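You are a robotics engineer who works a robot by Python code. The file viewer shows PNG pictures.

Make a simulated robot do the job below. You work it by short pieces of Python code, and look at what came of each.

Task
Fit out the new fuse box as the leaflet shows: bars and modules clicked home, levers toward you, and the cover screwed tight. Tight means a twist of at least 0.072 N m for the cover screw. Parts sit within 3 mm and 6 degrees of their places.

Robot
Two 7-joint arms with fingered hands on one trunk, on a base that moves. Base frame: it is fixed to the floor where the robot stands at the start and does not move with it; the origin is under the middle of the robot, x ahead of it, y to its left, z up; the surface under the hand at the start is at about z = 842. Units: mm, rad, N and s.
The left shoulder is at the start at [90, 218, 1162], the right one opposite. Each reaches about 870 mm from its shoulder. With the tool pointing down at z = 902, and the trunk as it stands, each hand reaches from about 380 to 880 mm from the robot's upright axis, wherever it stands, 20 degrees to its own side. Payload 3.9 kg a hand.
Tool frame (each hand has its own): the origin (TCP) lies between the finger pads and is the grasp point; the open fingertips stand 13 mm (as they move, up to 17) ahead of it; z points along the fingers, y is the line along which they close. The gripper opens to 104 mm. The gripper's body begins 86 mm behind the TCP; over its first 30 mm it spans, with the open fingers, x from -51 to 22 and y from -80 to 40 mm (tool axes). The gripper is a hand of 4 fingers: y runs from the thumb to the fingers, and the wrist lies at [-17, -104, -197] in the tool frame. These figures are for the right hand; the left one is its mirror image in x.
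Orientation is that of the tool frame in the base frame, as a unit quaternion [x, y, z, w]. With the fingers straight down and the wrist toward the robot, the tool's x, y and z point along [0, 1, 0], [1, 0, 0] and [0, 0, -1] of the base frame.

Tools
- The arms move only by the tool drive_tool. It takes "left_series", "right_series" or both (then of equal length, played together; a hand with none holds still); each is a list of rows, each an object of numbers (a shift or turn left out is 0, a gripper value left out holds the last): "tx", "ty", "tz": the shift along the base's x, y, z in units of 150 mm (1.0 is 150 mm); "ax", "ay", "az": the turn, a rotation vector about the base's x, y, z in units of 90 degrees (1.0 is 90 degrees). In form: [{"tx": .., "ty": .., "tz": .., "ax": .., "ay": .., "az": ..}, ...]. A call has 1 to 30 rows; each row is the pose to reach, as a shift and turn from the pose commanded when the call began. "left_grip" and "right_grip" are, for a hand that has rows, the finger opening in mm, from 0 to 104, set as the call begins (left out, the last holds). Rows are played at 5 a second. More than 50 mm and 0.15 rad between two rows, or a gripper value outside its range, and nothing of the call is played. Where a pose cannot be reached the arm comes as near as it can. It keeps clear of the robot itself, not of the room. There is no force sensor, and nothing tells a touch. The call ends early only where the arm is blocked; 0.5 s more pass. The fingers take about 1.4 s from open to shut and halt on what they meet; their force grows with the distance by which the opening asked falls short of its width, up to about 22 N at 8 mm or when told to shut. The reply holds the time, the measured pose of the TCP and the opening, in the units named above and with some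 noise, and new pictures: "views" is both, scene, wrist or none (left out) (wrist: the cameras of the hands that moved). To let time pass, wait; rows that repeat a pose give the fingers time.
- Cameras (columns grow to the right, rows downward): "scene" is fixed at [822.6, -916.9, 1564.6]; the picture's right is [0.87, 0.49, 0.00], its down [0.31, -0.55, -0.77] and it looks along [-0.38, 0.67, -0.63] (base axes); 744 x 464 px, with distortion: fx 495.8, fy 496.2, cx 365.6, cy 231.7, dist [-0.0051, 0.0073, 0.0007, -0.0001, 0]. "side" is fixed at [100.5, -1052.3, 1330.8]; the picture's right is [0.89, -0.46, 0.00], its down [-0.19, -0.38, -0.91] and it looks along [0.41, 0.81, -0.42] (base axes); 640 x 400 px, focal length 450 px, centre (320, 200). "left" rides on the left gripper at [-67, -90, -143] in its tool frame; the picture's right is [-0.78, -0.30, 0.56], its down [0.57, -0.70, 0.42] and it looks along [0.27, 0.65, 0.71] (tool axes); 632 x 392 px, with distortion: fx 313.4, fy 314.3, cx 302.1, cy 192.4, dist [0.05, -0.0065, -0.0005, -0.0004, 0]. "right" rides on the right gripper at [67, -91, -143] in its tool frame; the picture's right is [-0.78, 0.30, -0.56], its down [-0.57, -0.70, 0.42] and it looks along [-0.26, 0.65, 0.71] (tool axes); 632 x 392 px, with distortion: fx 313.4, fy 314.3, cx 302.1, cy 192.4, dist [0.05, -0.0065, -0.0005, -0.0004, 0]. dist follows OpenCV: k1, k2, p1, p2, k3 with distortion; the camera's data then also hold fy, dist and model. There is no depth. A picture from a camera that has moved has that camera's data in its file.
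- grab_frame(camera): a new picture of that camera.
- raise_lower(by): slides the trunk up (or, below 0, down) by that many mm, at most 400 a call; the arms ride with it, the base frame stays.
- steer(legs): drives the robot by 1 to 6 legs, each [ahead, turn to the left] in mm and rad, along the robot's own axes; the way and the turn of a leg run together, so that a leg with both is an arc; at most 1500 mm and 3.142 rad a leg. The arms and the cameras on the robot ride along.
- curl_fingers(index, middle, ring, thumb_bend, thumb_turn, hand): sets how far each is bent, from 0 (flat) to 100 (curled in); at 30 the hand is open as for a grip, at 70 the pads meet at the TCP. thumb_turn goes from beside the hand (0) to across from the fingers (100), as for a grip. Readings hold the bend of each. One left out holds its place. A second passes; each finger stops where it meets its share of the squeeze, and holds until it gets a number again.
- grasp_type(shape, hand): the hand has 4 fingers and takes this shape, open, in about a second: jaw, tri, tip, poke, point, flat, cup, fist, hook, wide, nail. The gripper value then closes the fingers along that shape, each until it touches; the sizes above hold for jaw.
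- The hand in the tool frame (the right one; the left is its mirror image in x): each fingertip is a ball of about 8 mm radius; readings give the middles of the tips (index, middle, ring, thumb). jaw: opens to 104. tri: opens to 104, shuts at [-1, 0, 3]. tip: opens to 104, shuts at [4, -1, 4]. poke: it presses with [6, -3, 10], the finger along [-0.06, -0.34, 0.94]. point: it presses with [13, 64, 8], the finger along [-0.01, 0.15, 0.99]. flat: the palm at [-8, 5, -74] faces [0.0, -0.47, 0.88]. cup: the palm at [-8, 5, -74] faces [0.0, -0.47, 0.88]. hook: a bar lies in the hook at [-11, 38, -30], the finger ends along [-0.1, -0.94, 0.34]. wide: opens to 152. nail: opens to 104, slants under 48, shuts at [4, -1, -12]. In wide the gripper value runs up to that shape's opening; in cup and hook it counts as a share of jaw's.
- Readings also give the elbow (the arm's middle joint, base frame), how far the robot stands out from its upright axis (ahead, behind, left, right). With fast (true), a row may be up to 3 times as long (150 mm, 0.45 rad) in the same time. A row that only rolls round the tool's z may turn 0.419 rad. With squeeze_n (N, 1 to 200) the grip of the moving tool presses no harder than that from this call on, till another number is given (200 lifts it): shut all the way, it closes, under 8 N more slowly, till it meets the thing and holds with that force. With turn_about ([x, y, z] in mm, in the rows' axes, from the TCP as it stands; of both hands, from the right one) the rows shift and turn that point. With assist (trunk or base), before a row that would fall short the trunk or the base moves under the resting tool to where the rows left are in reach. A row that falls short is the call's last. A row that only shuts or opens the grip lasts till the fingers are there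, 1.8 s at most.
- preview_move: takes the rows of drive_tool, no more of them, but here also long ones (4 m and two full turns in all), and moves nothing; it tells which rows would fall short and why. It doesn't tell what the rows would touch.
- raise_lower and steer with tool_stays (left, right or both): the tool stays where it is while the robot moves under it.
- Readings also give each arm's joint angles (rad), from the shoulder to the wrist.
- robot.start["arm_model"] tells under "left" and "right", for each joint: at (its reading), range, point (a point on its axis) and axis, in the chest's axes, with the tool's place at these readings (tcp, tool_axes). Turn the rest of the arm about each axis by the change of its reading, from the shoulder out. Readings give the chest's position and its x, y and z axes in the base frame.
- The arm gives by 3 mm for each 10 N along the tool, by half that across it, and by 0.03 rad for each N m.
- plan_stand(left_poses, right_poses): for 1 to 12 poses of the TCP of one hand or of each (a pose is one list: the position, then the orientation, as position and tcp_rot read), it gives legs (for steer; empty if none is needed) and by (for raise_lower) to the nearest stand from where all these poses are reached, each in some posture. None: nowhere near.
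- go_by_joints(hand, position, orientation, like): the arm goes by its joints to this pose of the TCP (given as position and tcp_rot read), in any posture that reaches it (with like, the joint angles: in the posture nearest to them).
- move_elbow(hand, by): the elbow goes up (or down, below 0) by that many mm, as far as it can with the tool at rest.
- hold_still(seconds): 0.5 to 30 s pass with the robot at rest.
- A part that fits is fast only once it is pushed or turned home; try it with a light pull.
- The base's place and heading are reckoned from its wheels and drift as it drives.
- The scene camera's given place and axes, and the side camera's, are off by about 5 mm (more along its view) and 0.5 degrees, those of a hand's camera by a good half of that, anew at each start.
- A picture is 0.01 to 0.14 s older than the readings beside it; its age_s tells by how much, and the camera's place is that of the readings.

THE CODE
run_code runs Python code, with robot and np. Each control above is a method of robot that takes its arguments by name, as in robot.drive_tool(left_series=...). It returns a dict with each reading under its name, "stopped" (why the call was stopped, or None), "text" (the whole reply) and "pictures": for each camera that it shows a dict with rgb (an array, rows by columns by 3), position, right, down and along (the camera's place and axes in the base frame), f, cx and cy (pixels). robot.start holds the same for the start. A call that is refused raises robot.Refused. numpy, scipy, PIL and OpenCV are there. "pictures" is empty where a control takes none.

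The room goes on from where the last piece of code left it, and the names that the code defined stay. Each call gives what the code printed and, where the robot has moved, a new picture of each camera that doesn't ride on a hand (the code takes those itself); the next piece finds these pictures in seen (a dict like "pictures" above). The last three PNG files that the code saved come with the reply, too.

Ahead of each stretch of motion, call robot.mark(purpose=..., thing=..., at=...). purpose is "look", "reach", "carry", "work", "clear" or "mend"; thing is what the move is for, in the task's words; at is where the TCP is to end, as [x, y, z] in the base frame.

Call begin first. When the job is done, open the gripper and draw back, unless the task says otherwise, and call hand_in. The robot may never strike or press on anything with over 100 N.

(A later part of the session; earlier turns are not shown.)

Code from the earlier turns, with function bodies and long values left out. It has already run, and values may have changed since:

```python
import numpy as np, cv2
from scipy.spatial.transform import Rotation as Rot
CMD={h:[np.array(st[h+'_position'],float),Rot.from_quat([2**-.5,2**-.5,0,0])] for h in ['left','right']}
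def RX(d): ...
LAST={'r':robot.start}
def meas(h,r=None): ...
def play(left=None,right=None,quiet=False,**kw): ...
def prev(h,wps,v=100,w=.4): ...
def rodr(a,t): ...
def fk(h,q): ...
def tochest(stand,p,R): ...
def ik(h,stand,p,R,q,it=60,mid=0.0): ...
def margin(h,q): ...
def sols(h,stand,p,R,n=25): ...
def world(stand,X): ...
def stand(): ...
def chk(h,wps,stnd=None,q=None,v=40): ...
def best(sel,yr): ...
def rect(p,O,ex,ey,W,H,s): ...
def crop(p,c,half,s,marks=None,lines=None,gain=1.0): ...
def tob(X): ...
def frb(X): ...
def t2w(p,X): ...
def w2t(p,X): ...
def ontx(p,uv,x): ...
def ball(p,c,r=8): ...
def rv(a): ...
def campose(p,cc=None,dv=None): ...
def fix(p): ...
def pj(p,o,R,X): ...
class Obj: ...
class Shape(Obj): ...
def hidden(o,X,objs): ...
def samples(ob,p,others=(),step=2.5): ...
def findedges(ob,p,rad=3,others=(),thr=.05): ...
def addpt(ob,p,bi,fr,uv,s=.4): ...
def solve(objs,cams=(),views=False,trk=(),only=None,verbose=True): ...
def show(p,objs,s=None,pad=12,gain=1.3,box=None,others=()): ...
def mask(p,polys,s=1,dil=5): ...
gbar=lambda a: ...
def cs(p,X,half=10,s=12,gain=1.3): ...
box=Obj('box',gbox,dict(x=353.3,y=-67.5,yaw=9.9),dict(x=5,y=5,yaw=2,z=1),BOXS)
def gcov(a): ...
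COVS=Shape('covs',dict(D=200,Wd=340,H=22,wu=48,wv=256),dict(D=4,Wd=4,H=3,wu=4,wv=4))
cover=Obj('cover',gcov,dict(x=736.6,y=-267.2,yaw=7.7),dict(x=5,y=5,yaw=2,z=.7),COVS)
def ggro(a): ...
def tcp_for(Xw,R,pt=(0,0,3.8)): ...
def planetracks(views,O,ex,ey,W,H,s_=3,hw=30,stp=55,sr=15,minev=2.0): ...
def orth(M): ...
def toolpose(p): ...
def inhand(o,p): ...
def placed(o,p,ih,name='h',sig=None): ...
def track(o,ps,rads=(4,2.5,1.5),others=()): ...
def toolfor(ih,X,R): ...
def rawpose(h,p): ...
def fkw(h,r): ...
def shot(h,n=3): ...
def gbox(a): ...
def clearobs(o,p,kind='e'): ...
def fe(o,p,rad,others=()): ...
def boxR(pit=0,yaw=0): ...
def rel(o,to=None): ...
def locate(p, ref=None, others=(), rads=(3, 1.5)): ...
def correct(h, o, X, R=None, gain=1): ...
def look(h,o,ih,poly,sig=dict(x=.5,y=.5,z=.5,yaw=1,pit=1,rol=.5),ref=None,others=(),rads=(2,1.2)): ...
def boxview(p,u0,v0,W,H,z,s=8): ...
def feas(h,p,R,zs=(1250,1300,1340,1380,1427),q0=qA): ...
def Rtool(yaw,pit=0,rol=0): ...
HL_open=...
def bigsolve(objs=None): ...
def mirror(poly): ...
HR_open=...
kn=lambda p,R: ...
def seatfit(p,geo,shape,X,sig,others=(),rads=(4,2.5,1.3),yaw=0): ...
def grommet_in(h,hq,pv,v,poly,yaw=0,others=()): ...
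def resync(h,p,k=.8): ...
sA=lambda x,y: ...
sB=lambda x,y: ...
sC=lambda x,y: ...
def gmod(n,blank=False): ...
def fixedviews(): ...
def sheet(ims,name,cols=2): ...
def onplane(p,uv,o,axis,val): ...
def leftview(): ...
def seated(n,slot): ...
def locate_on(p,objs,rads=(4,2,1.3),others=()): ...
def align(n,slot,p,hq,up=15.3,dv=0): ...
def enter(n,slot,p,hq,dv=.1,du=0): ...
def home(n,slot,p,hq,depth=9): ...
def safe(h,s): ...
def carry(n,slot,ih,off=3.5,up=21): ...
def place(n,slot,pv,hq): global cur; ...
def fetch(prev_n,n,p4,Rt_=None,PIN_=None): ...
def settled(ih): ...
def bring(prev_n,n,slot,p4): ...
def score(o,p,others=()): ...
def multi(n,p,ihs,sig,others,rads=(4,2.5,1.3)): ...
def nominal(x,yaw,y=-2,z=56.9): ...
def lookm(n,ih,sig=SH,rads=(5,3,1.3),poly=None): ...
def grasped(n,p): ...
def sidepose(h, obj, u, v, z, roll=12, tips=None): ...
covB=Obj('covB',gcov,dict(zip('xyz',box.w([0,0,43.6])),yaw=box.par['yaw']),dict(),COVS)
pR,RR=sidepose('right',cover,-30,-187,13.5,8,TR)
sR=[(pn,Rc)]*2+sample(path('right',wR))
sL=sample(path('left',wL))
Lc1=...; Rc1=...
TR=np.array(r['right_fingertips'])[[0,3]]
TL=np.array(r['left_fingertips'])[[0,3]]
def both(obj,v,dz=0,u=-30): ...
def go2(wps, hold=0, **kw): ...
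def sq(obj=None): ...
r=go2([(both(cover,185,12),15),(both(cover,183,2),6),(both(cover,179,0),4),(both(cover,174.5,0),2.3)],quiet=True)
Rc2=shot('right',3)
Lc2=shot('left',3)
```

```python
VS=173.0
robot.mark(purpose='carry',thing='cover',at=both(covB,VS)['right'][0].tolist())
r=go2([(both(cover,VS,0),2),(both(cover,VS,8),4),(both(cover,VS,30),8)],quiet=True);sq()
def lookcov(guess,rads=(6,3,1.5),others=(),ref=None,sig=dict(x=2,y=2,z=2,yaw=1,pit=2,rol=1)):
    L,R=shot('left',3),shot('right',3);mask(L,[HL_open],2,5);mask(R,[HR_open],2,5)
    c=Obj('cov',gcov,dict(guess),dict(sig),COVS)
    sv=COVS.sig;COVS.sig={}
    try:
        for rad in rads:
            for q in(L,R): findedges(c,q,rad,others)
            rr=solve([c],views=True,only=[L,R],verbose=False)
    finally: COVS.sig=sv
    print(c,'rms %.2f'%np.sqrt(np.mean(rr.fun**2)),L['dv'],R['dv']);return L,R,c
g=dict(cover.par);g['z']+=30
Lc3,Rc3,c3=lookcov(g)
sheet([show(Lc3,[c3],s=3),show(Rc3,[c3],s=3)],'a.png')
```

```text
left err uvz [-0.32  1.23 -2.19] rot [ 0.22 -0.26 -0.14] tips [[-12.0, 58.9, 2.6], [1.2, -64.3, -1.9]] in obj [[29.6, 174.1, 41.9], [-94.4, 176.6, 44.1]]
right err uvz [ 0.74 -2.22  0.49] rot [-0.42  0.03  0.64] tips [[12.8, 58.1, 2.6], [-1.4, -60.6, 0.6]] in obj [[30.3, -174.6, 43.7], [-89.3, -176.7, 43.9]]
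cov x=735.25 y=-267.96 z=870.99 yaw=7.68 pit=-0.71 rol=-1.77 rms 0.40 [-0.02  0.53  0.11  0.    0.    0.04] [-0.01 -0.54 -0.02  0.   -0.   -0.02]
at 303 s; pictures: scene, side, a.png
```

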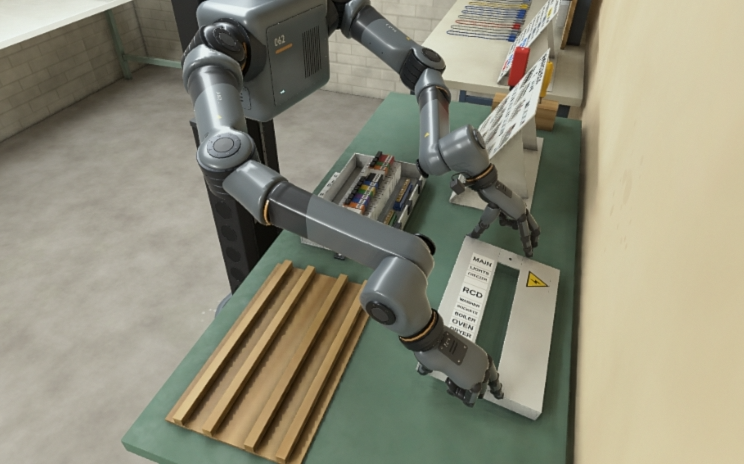

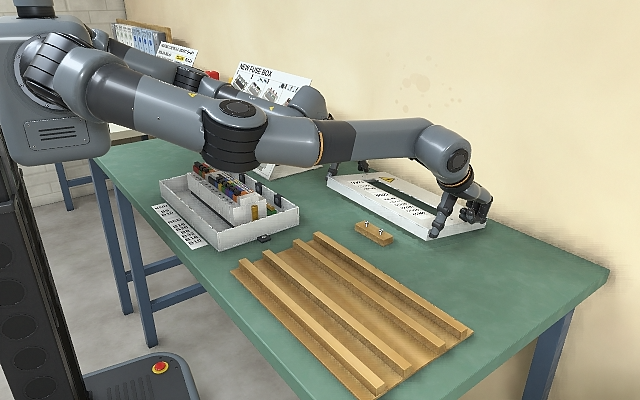

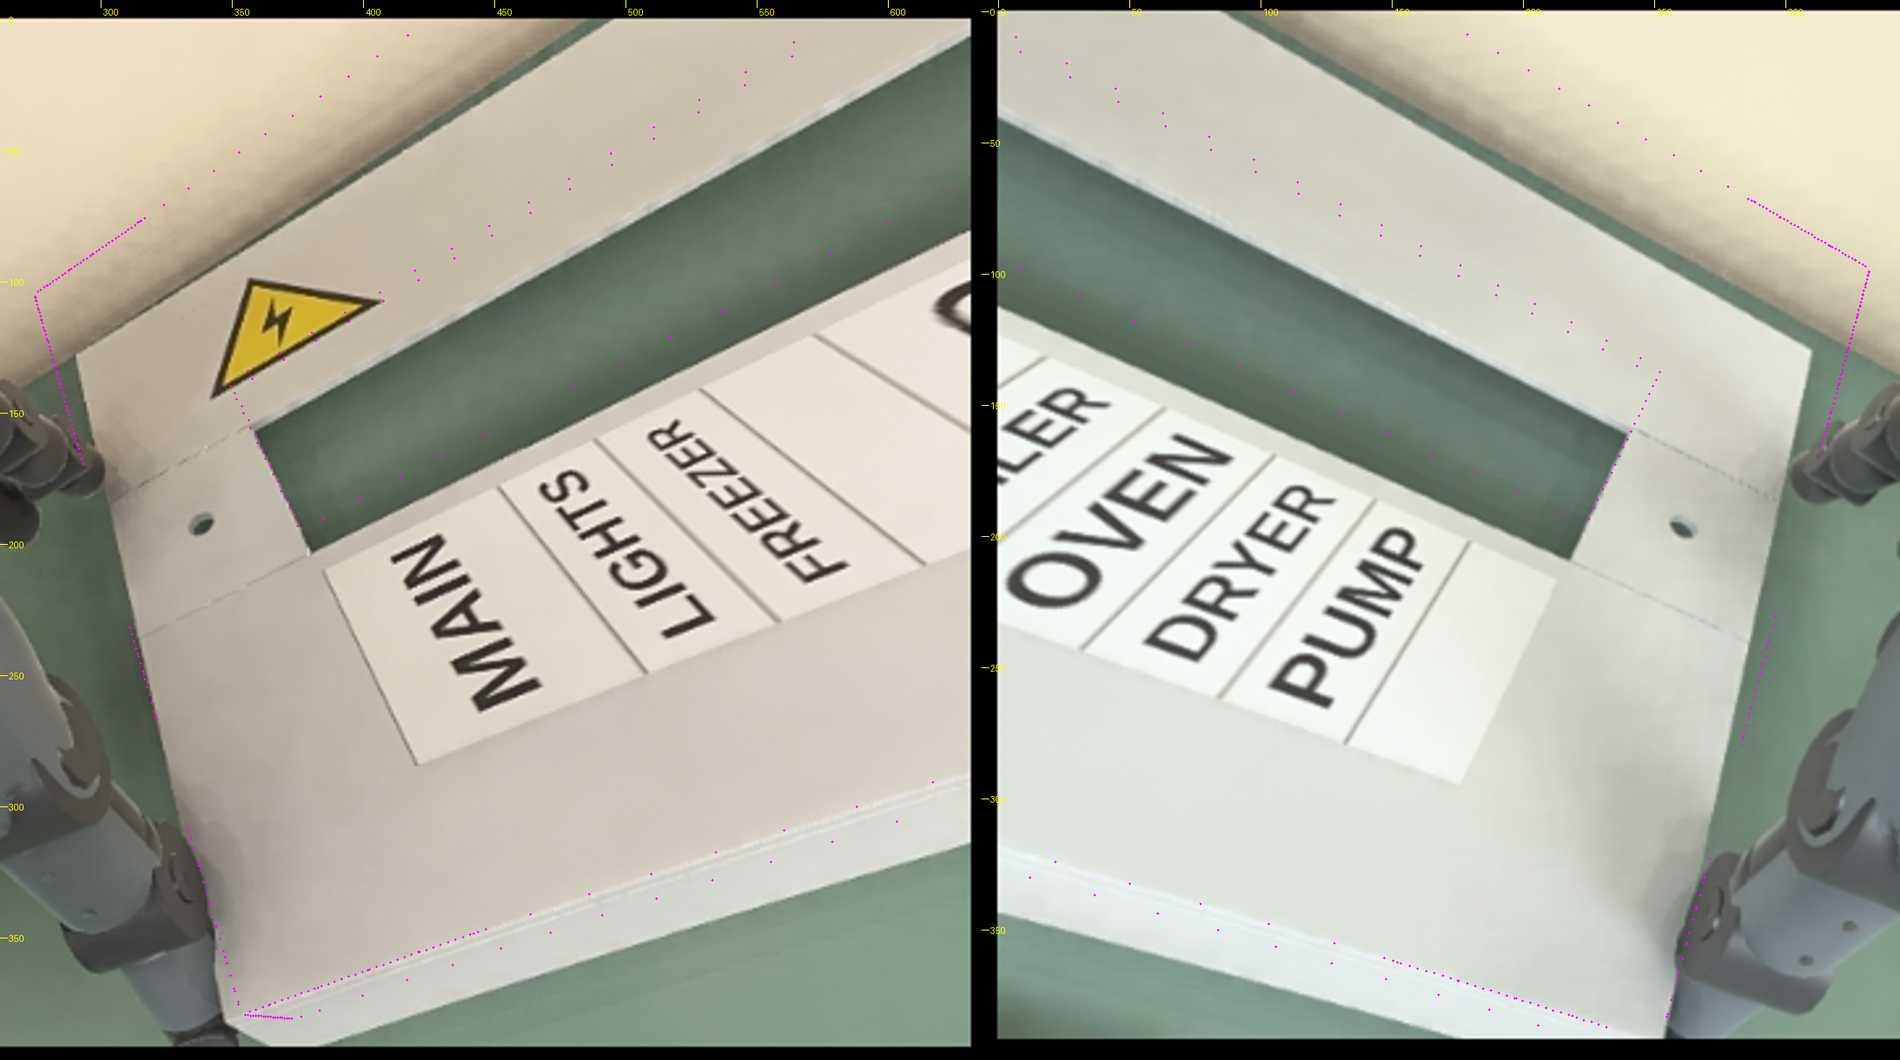

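```python
g=dict(cover.par);g['z']+=15.5;g['pit']=9;g['x']-=0
Lc3,Rc3,c3=lookcov(g,rads=(12,8,5,3,1.5),sig=dict(x=4,y=2,z=4,yaw=1,pit=3,rol=1))
print(c3.w([100,0,0]),c3.w([-100,0,0]));sq(c3)
for q in(Lc2,Rc2): mask(q,[HL_open if q is Lc2 else HR_open],2,5)
c2=Obj('cov',gcov,dict(cover.par),dict(x=2,y=2,yaw=1,z=.3),COVS);sv=COVS.sig;COVS.sig={}
for rad in(4,2,1.3):
    for q in(Lc2,Rc2): findedges(c2,q,rad)
    solve([c2],views=True,only=[Lc2,Rc2],verbose=False)
COVS.sig=sv;print(c2)
for q in(Lc2,Rc2): p_,R_=toolpose(q);print(q['hand'],c2.loc(p_+R_.apply(q['tips'])),(p_-q['cmd'][0])@c2.T()[1],np.degrees((R_*q['cmd'][1].inv()).as_rotvec()))
for q in(Lc3,Rc3): p_,R_=toolpose(q);print(q['hand'],c3.loc(p_+R_.apply(q['tips'])),(p_-q['cmd'][0])@c2.T()[1],np.degrees((R_*q['cmd'][1].inv()).as_rotvec()))
sheet([show(Lc3,[c3],s=3),show(Rc3,[c3],s=3)],'a.png')
sheet([crop(Lc2,(290,170),(35,30),12,gain=1.6),crop(Rc2,(318,175),(35,30),12,gain=1.6),crop(Lc3,(290,170),(35,30),12,gain=1.6),crop(Rc3,(318,175),(35,30),12,gain=1.6)],'b.png')
```

```text
cov x=729.02 y=-268.01 z=857.64 yaw=7.95 pit=8.88 rol=-0.08 rms 0.28 [-0.01  0.09  0.3  -0.01  0.02  0.02] [ 0.1  -0.11 -0.29 -0.09 -0.04 -0.03]
[ 826.87 -254.34  842.2 ] [ 631.17 -281.68  873.08]
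left err uvz [ 0.02  1.23 -2.21] rot [ 0.24 -0.26 -0.1 ] tips [[-12.0, 58.9, 2.6], [1.2, -64.3, -1.9]] in obj [[31.1, 173.0, 32.1], [-91.7, 175.8, 15.3]]
right err uvz [ 0.65 -2.22  0.59] rot [-0.51  0.03  0.56] tips [[12.8, 58.1, 2.6], [-1.4, -60.6, 0.6]] in obj [[30.7, -175.6, 33.4], [-87.4, -177.5, 15.1]]
cov x=735.35 y=-268.09 z=842.27 yaw=7.79
left [[ 28.47 176.1   13.44]
 [ 27.77 198.47   9.72]
 [-42.   216.66  64.96]
 [-91.86 177.57  13.46]] [-0.77  1.22 -0.58] [ 0.1  -0.    0.35]
right [[  29.44 -175.49   14.25]
 [ -34.91 -198.08   58.68]
 [ -41.48 -217.22   64.19]
 [ -89.69 -177.37   12.73]] [ 0.32 -1.15  0.5 ] [-0.12 -0.26  0.15]
left [[ 31.08 173.09  32.06]
 [ 31.23 195.49  28.41]
 [-46.08 214.28  72.23]
 [-91.76 176.    15.53]] [-0.31  1.34 -2.1 ] [ 0.29 -0.06 -0.18]
right [[  29.6  -175.32   32.01]
 [ -40.58 -197.91   66.5 ]
 [ -47.85 -217.05   71.07]
 [ -88.57 -176.9    13.84]] [-0.6  -1.78 -0.68] [-0.51  0.02  0.52]
at 303 s; pictures: a.png, b.png
```

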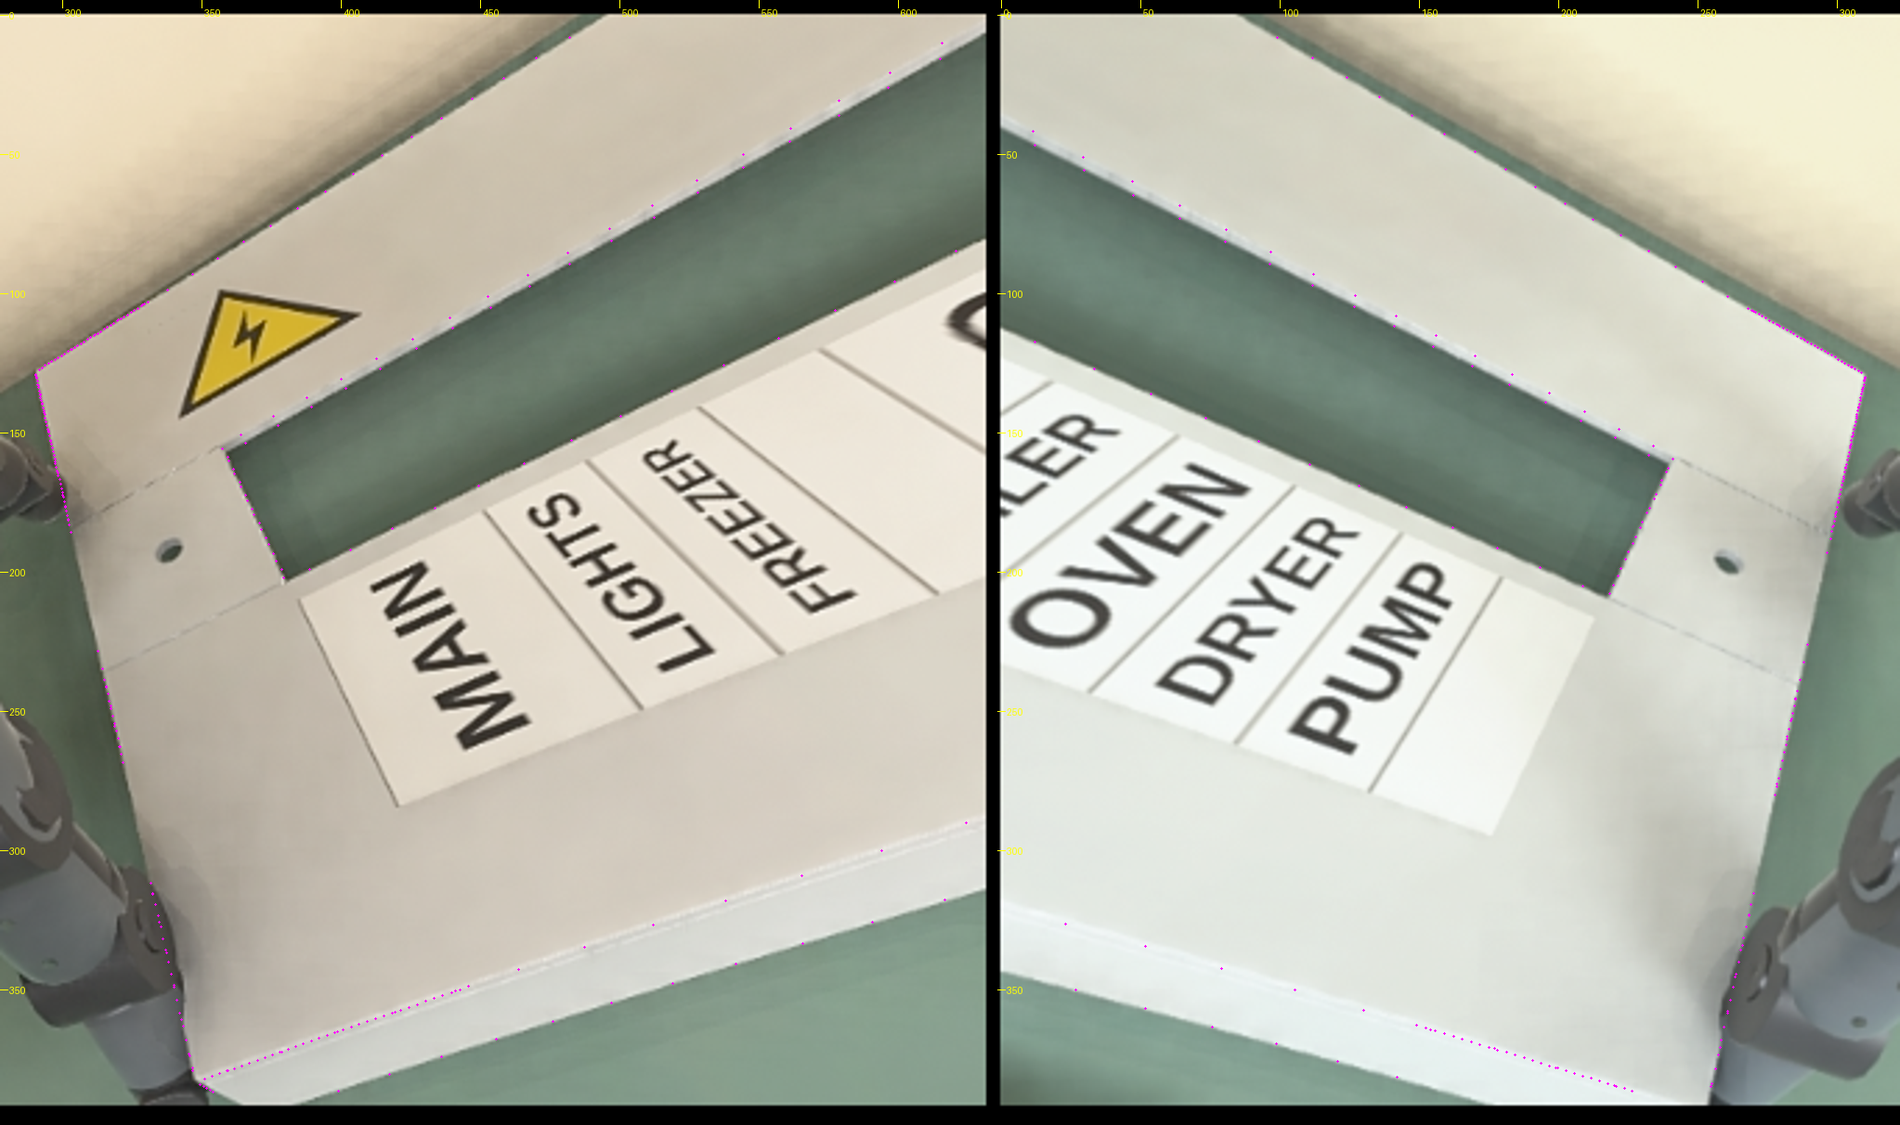

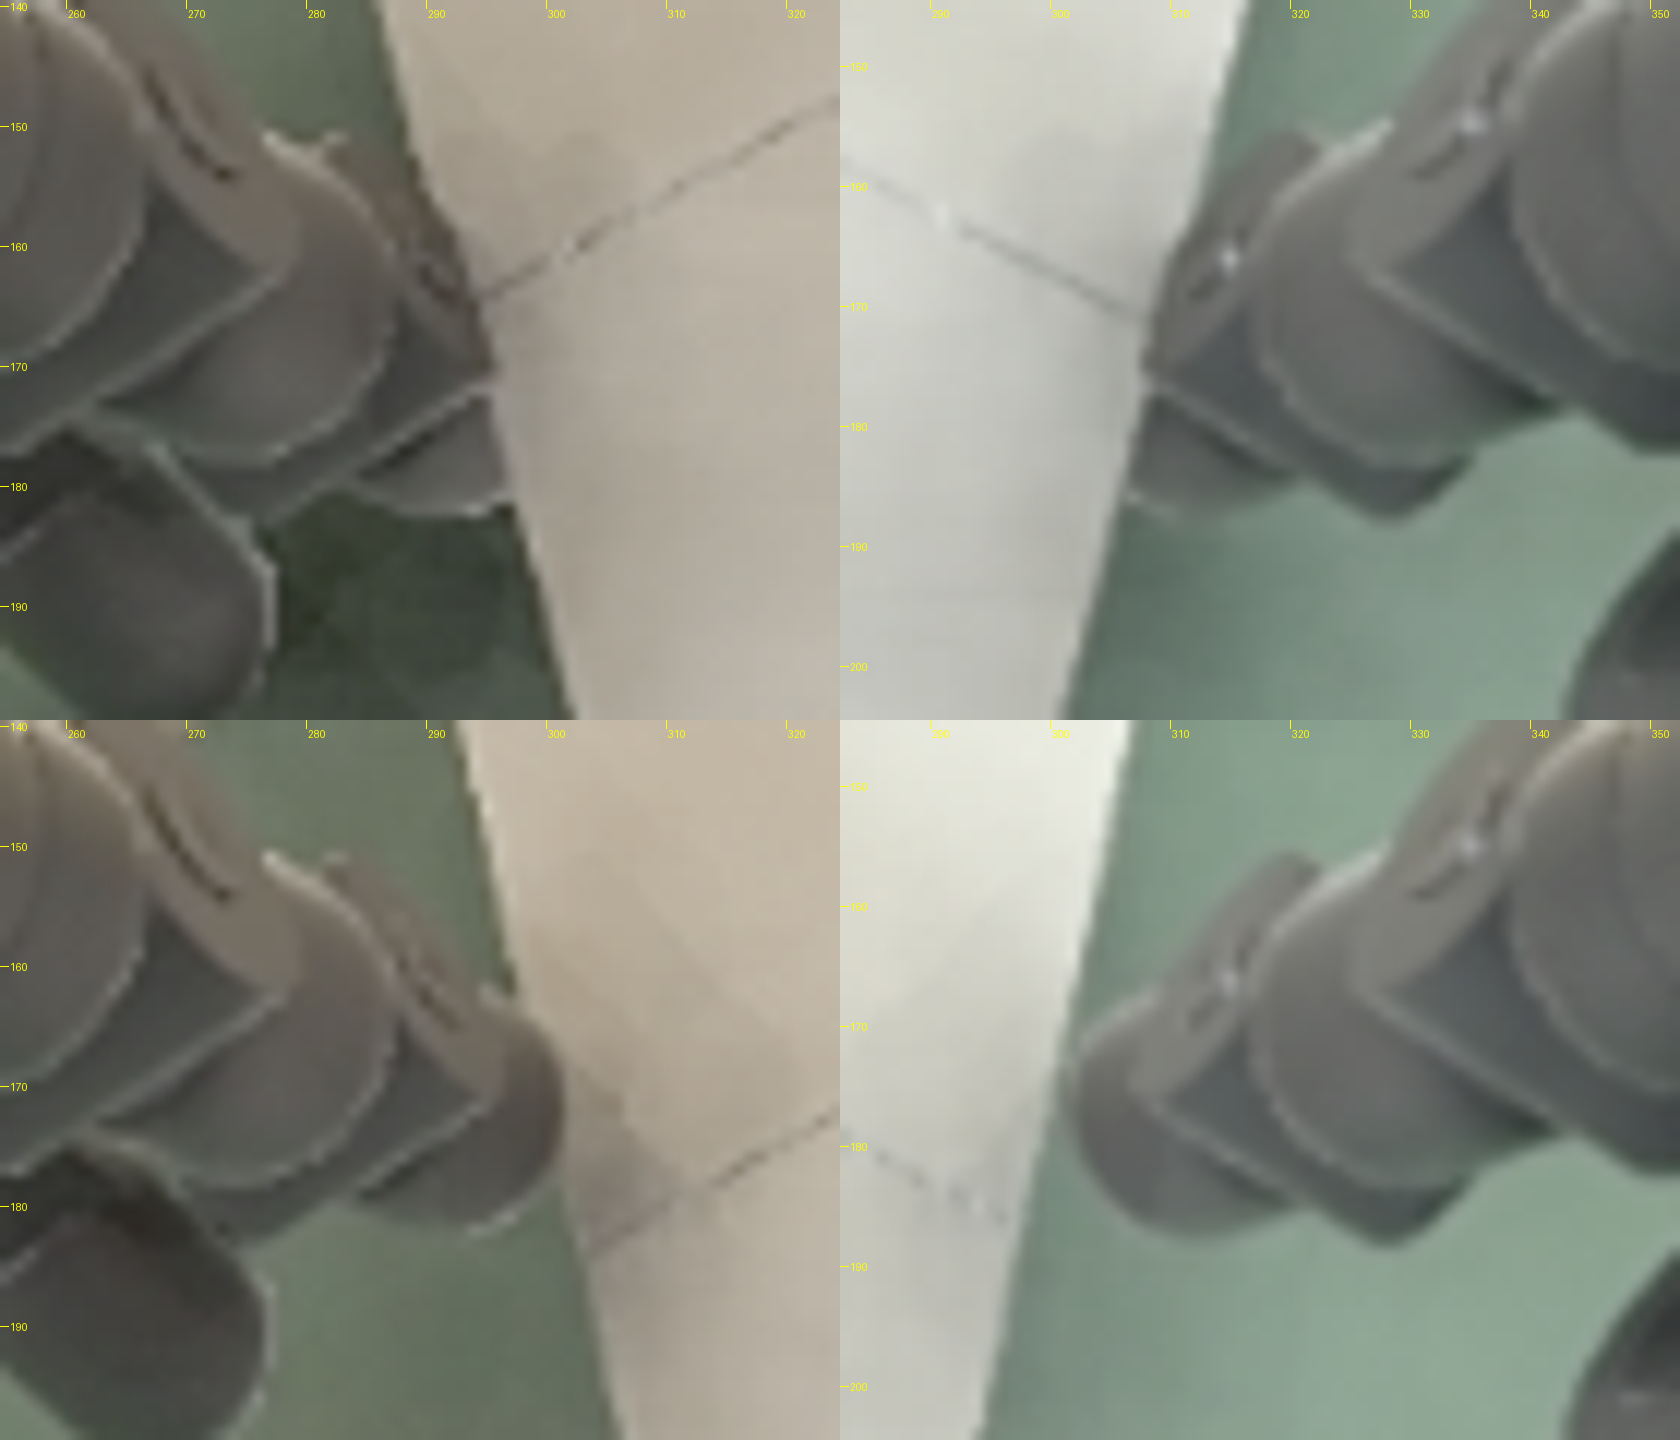

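```python
def side2(h,obj,ut,vt,vi,zt,zi,roll):
    sx=1 if h=='right' else -1;tips=TR if h=='right' else TL
    a,b=tips;L=np.linalg.norm(a-b);d=(a-b)/L
    ez=np.array([0,0,1.]);ez=ez-d*(ez@d);ez/=np.linalg.norm(ez)
    t,Ro=obj.T();dv_=-sx*(vi-vt);dz=zi-zt;U=Ro@np.array([np.sqrt(L*L-dv_**2-dz**2),dv_,dz])/L
    r=np.radians(roll);Z=Ro@np.array([0,sx*np.sin(r),-np.cos(r)]);Z=Z-U*(Z@U);Z/=np.linalg.norm(Z)
    R=Rot.from_matrix(np.c_[U,Z,np.cross(U,Z)]@np.c_[d,ez,np.cross(d,ez)].T)
    return obj.w([ut,-sx*vt,zt])-R.apply(b),R
def both2(obj,vt,vi,dz=0,zi=0,k=1,ut=-89.5):
    return {'right':side2('right',obj,ut,vt,vi,13.0+dz,13.0+dz+zi,8+3*k),'left':side2('left',obj,ut,vt,vi,14.0+dz,14.0+dz+zi,6+3*k)}
robot.mark(purpose='mend',thing='cover',at=both2(cover,172.5,169)['right'][0].tolist())
r=go2([(both2(cover,172.5,179,29,k=0),3),(both2(cover,172.5,179,6,k=.7),6),(both2(cover,172.5,178,-.5,.5),3.3),(both2(cover,172.3,169.3,-.5,.5),1.6)],quiet=True);sq()
Lc4,Rc4,c4=lookcov(dict(cover.par,x=cover.par['x']-2),rads=(8,5,3,1.5),sig=dict(x=4,y=2,z=1,yaw=1,pit=1,rol=1))
def inc(c,*qs):
    for q in qs: p_,R_=toolpose(q);print(q['hand'],c.loc(p_+R_.apply(q['tips'][[0,3]])).round(1).tolist(),'defl',(p_-q['cmd'][0])@c.T()[1],np.degrees((R_*q['cmd'][1].inv()).as_rotvec()))
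inc(c4,Lc4,Rc4)
sheet([show(Lc4,[c4],s=3),show(Rc4,[c4],s=3)],'a.png')
```

```text
left err uvz [ 1.73  5.44 -2.58] rot [ 0.46 -0.03  0.57] tips [[-12.0, 58.9, 2.6], [-1.8, -64.3, -1.6]] in obj [[32.1, 175.3, 11.4], [-91.6, 176.6, 13.7]]
right err uvz [-1.77 -5.6   0.77] rot [-0.57  0.07 -0.15] tips [[12.8, 58.1, 2.6], [1.4, -59.9, 0.9]] in obj [[27.9, -175.1, 13.6], [-90.7, -175.8, 13.6]]
cov x=733.76 y=-267.91 z=842.41 yaw=7.52 pit=-0.11 rol=-0.14 rms 0.27 [ 0.1  -0.07  0.42 -0.05  0.03  0.06] [-0.11  0.05 -0.4  -0.09 -0.05 -0.02]
left [[31.3, 175.1, 12.7], [-92.4, 175.4, 15.5]] defl [ 0.87  5.36 -1.56] [0.4  0.15 0.71]
right [[29.7, -174.7, 13.1], [-88.9, -176.0, 13.4]] defl [-1.89 -4.91  0.78] [-0.74  0.02 -0.2 ]
at 306 s; pictures: scene, side, a.png
```

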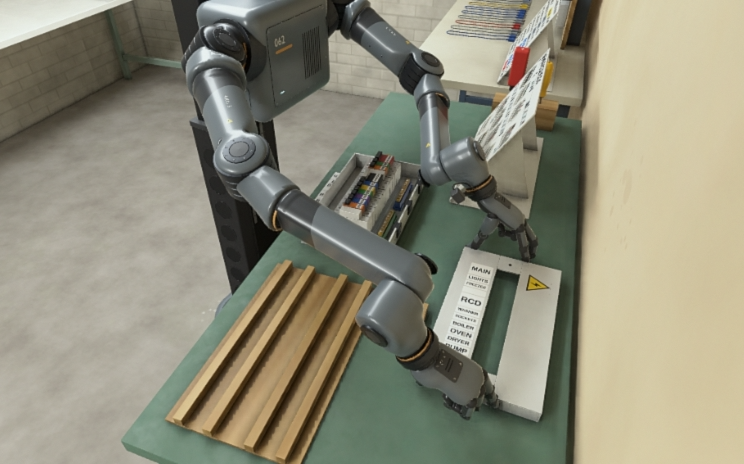

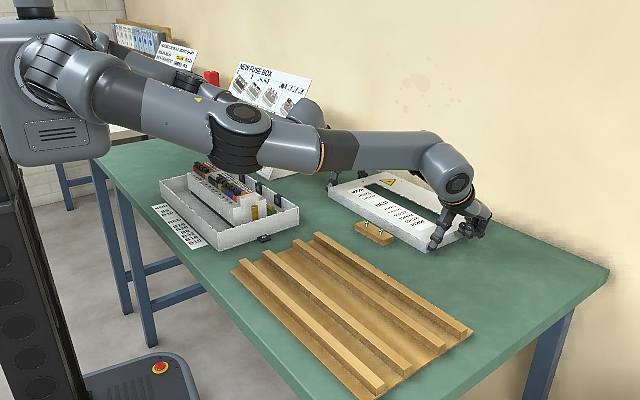

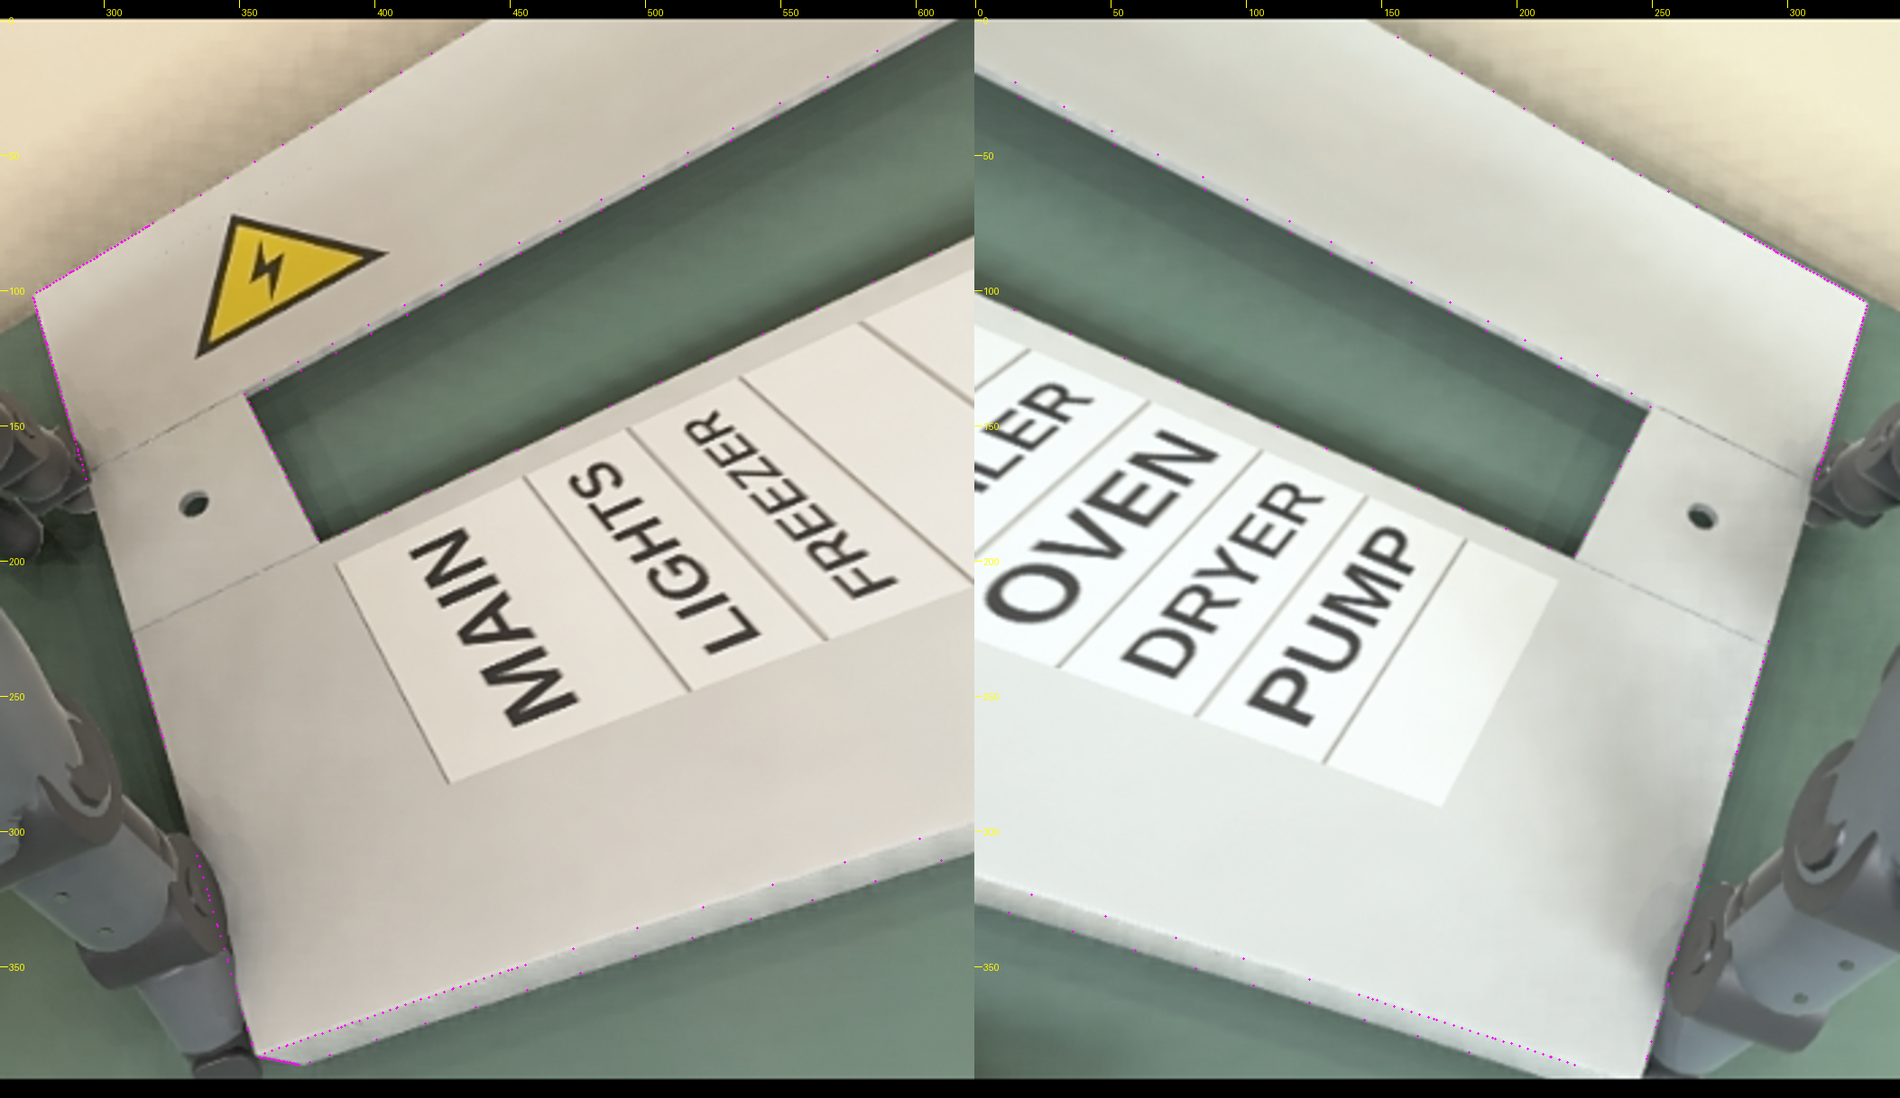

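```python
robot.mark(purpose='carry',thing='cover',at=both2(covB,172.3,169.3,k=.5)['right'][0].tolist())
r=go2([(both2(cover,172.0,169.0,4,.5),2.3),(both2(cover,172.0,169.0,14,.5),3.4)],quiet=True);sq()
Lc5,Rc5,c5=lookcov(dict(c4.par,z=c4.par['z']+12),rads=(9,5,3,1.5),sig=dict(x=3,y=2,z=3,yaw=1,pit=3,rol=1))
inc(c5,Lc5,Rc5)
sheet([show(Lc5,[c5],s=3),show(Rc5,[c5],s=3)],'a.png')
```

```text
left err uvz [ 1.42  4.17 -3.58] rot [0.48 0.5  1.1 ] tips [[-12.0, 58.9, 2.6], [-0.3, -64.1, -2.5]] in obj [[31.8, 174.3, 24.3], [-91.8, 176.0, 28.5]]
right err uvz [-1.05 -5.09 -2.53] rot [-0.37  0.41 -0.52] tips [[12.9, 56.7, 3.5], [0.1, -61.2, 0.8]] in obj [[27.3, -174.2, 23.6], [-91.3, -175.8, 25.0]]
cov x=733.25 y=-268.61 z=853.02 yaw=7.30 pit=0.57 rol=0.18 rms 0.32 [-0.24 -0.92 -0.    0.05  0.06 -0.08] [ 0.25  0.96  0.04 -0.05 -0.06 -0.05]
left [[31.3, 175.1, 13.4], [-92.3, 176.2, 16.3]] defl [ 1.13  4.64 -3.73] [0.45 0.57 0.9 ]
right [[29.3, -174.3, 13.3], [-89.3, -176.8, 13.5]] defl [-2.05 -5.67 -3.15] [-0.6   0.35 -0.58]
at 308 s; pictures: scene, side, a.png
```

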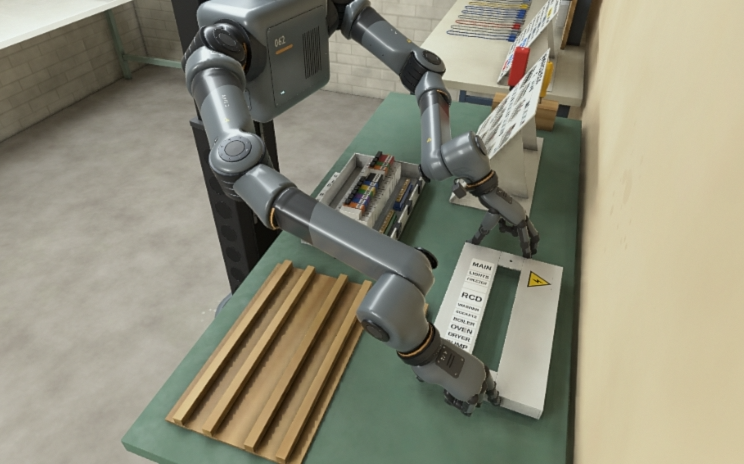

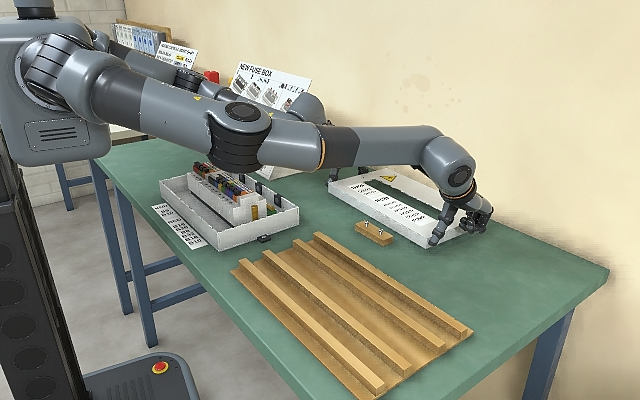

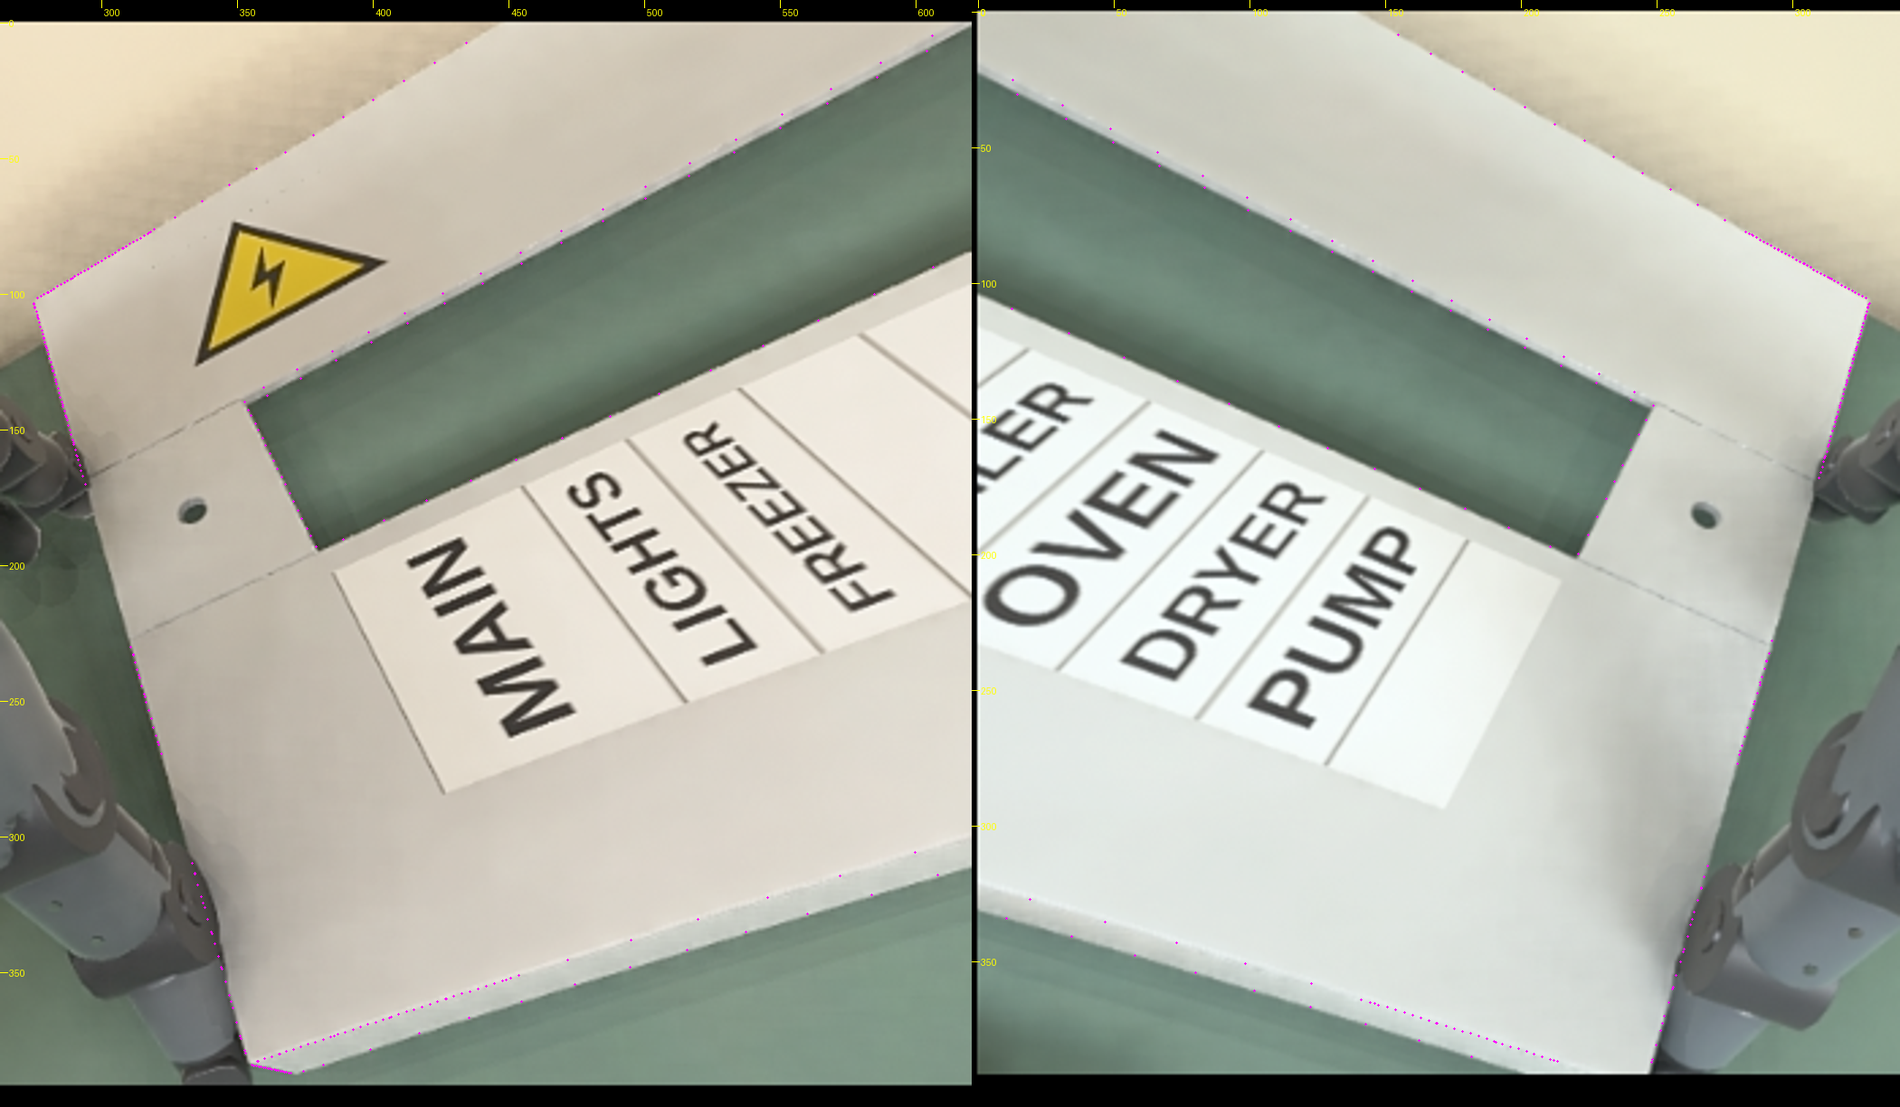

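```python
def cpose(x,y,z,yaw,pit=0,rol=0): return Obj('c',gcov,dict(x=x,y=y,z=z,yaw=yaw,pit=pit,rol=rol),dict(),COVS)
VT,VI=172.0,169.0
def hold2(c): return both2(c,VT,VI,0,.5)
BY=230;z1=cover.par['z']+14+BY
ctrl=np.array([[cover.par['x'],cover.par['y'],z1,cover.par['yaw']],[620,-262,z1-8,8.2],[450,-215,1010,9.2],[375,-110,970,9.7],[box.par['x'],box.par['y'],958,box.par['yaw']],[box.par['x'],box.par['y'],932,box.par['yaw']]])
from scipy.interpolate import BSpline
kn=np.r_[[0]*4,1/3,2/3,[1]*4];sp=BSpline(kn,ctrl,3);tt=np.linspace(0,1,400);PP=sp(tt);sl=np.r_[0,np.cumsum(np.linalg.norm(np.diff(PP[:,:3],axis=0),axis=1))]
N=28;e=np.arange(1,N+1)/N;e=e-np.sin(2*np.pi*e)/(2*np.pi)*.85;PC=np.array([np.interp(e*sl[-1],sl,PP[:,k]) for k in range(4)]).T
print(sl[-1],np.linalg.norm(np.diff(PC[:,:3],axis=0),axis=1).round())
st=(0,0,0,1200+BY);q={h:np.array(LAST['r'][h+'_joint angles']) for h in CMD}
for c in PC:
    o=cpose(*c);P=hold2(o);t=''
    for h in('left','right'):
        q[h],er=ik(h,st,*P[h],q[h],30,.1);t+=' %s %.2f %s'%(h,margin(h,q[h]),'' if er<3e-3 else 'MISS')
    k=o.w([100,170,0]);nE=np.array([-.987*.866,-.162*.866,.5]);print(c.round(),t,'corner',k.round(),'to stand %.0f'%((k-[515,53,842])@nE))
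print(q)
```

```text
492.784507526695 [ 4.  5.  7. 10. 13. 16. 19. 23. 26. 28. 30. 32. 32. 32. 32. 30. 28. 26. 23. 19. 16. 13. 10.  7.  5.  4.  3.]
[ 732. -268. 1086.    8.]  left 0.62  right 0.77  corner [ 808.  -86. 1086.] to stand -109
[ 729. -268. 1086.    8.]  left 0.63  right 0.81  corner [ 804.  -86. 1086.] to stand -106
[ 724. -268. 1086.    8.]  left 0.64  right 0.86  corner [ 799.  -85. 1086.] to stand -102
[ 717. -267. 1085.    8.]  left 0.65  right 0.92  corner [ 792.  -85. 1085.] to stand -96
[ 707. -266. 1084.    8.]  left 0.66  right 1.00  corner [ 783.  -84. 1084.] to stand -89
[ 694. -265. 1083.    8.]  left 0.68  right 1.09  corner [ 770.  -83. 1083.] to stand -79
[ 679. -264. 1080.    8.]  left 0.70  right 1.19  corner [ 754.  -81. 1080.] to stand -66
[ 660. -261. 1077.    8.]  left 0.66  right 1.19  corner [ 735.  -79. 1077.] to stand -52
[ 638. -258. 1073.    8.]  left 0.61  right 1.08  corner [ 713.  -75. 1073.] to stand -36
[ 614. -254. 1067.    8.]  left 0.57  right 0.97  corner [ 688.  -71. 1067.] to stand -18
[ 587. -248. 1060.    8.]  left 0.53  right 0.86  corner [ 661.  -65. 1060.] to stand 1
[ 559. -240. 1051.    9.]  left 0.49  right 0.76  corner [ 632.  -57. 1051.] to stand 20
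[ 530. -231. 1041.    9.]  left 0.46  right 0.66  corner [ 603.  -48. 1041.] to stand 38
[ 502. -220. 1030.    9.]  left 0.44  right 0.58  corner [ 575.  -37. 1030.] to stand 56
[ 475. -207. 1018.    9.]  left 0.43  right 0.52  corner [ 547.  -23. 1018.] to stand 71
[ 450. -191. 1007.    9.]  left 0.44  right 0.46  corner [ 521.   -7. 1007.] to stand 86
[ 428. -173.  997.    9.]  left 0.40  right 0.42  corner [499.  11. 997.] to stand 97
[ 409. -154.  988.    9.]  left 0.37  right 0.38  corner [480.  30. 988.] to stand 106
[ 394. -135.  980.   10.]  left 0.34  right 0.35  corner [464.  49. 980.] to stand 113
[ 382. -117.  974.   10.]  left 0.32  right 0.33  corner [452.  67. 974.] to stand 118
[ 372. -101.  968.   10.]  left 0.31  right 0.32  corner [442.  83. 968.] to stand 121
[364. -89. 962.  10.]  left 0.30  right 0.31  corner [434.  96. 962.] to stand 124
[359. -79. 956.  10.]  left 0.30  right 0.32  corner [428. 105. 956.] to stand 124
[355. -74. 949.  10.]  left 0.32  right 0.34  corner [425. 111. 949.] to stand 123
[354. -71. 943.  10.]  left 0.33  right 0.35  corner [423. 114. 943.] to stand 120
[353. -70. 938.  10.]  left 0.35  right 0.37  corner [423. 115. 938.] to stand 118
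[353. -69. 935.  10.]  left 0.36  right 0.39  corner [423. 115. 935.] to stand 117
[353. -69. 932.  10.]  left 0.37  right 0.40  corner [422. 115. 932.] to stand 115
{'left': array([-0.36,  0.73, -1.05,  2.14, -0.64, -1.1 ,  1.61]), 'right': array([-0.41,  1.16, -0.67,  2.12, -0.1 , -0.49,  1.28])}
at 308 s; pictures: none, as the robot has not moved
```

```python
r=robot.raise_lower(by=BY);LAST['r']=r
for h in CMD: CMD[h][0]=CMD[h][0]+[0,0,BY]
print(r['stopped'],r['chest position']);sq(cpose(cover.par['x'],cover.par['y'],z1,cover.par['yaw']))
Lc6,Rc6,c6=lookcov(dict(c5.par,z=c5.par['z']+BY),rads=(6,3,1.5),sig=dict(x=3,y=2,z=3,yaw=1,pit=3,rol=1))
inc(c6,Lc6,Rc6)
sheet([show(Lc6,[c6],s=2),show(Rc6,[c6],s=2)],'a.png')
```

```text
None [1.9, -0.6, 1428.1]
left err uvz [ 1.29  3.99 -4.08] rot [0.55 0.22 0.71] tips [[-11.8, 55.7, 3.7], [2.1, -65.1, -1.7]] in obj [[28.5, 173.5, 9.0], [-93.1, 178.5, 12.5]]
right err uvz [ 0.5  -6.31 -3.33] rot [-0.69  0.5  -1.09] tips [[11.4, 47.1, 4.8], [1.6, -66.1, -1.6]] in obj [[19.2, -176.2, 7.3], [-94.5, -174.8, 12.9]]
cov x=732.54 y=-268.63 z=1083.91 yaw=7.48 pit=-0.35 rol=0.04 rms 0.44 [ 0.34 -0.26  0.03 -0.   -0.01  0.04] [-0.32  0.27 -0.06 -0.01  0.01  0.06]
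left [[29.7, 174.4, 11.6], [-91.9, 178.5, 16.0]] defl [ 1.19  4.5  -3.68] [0.48 0.39 0.77]
right [[21.5, -175.3, 10.5], [-92.1, -174.6, 17.1]] defl [-0.55 -5.64 -2.53] [-0.74  0.51 -1.05]
at 313 s; pictures: scene, side, a.png
```

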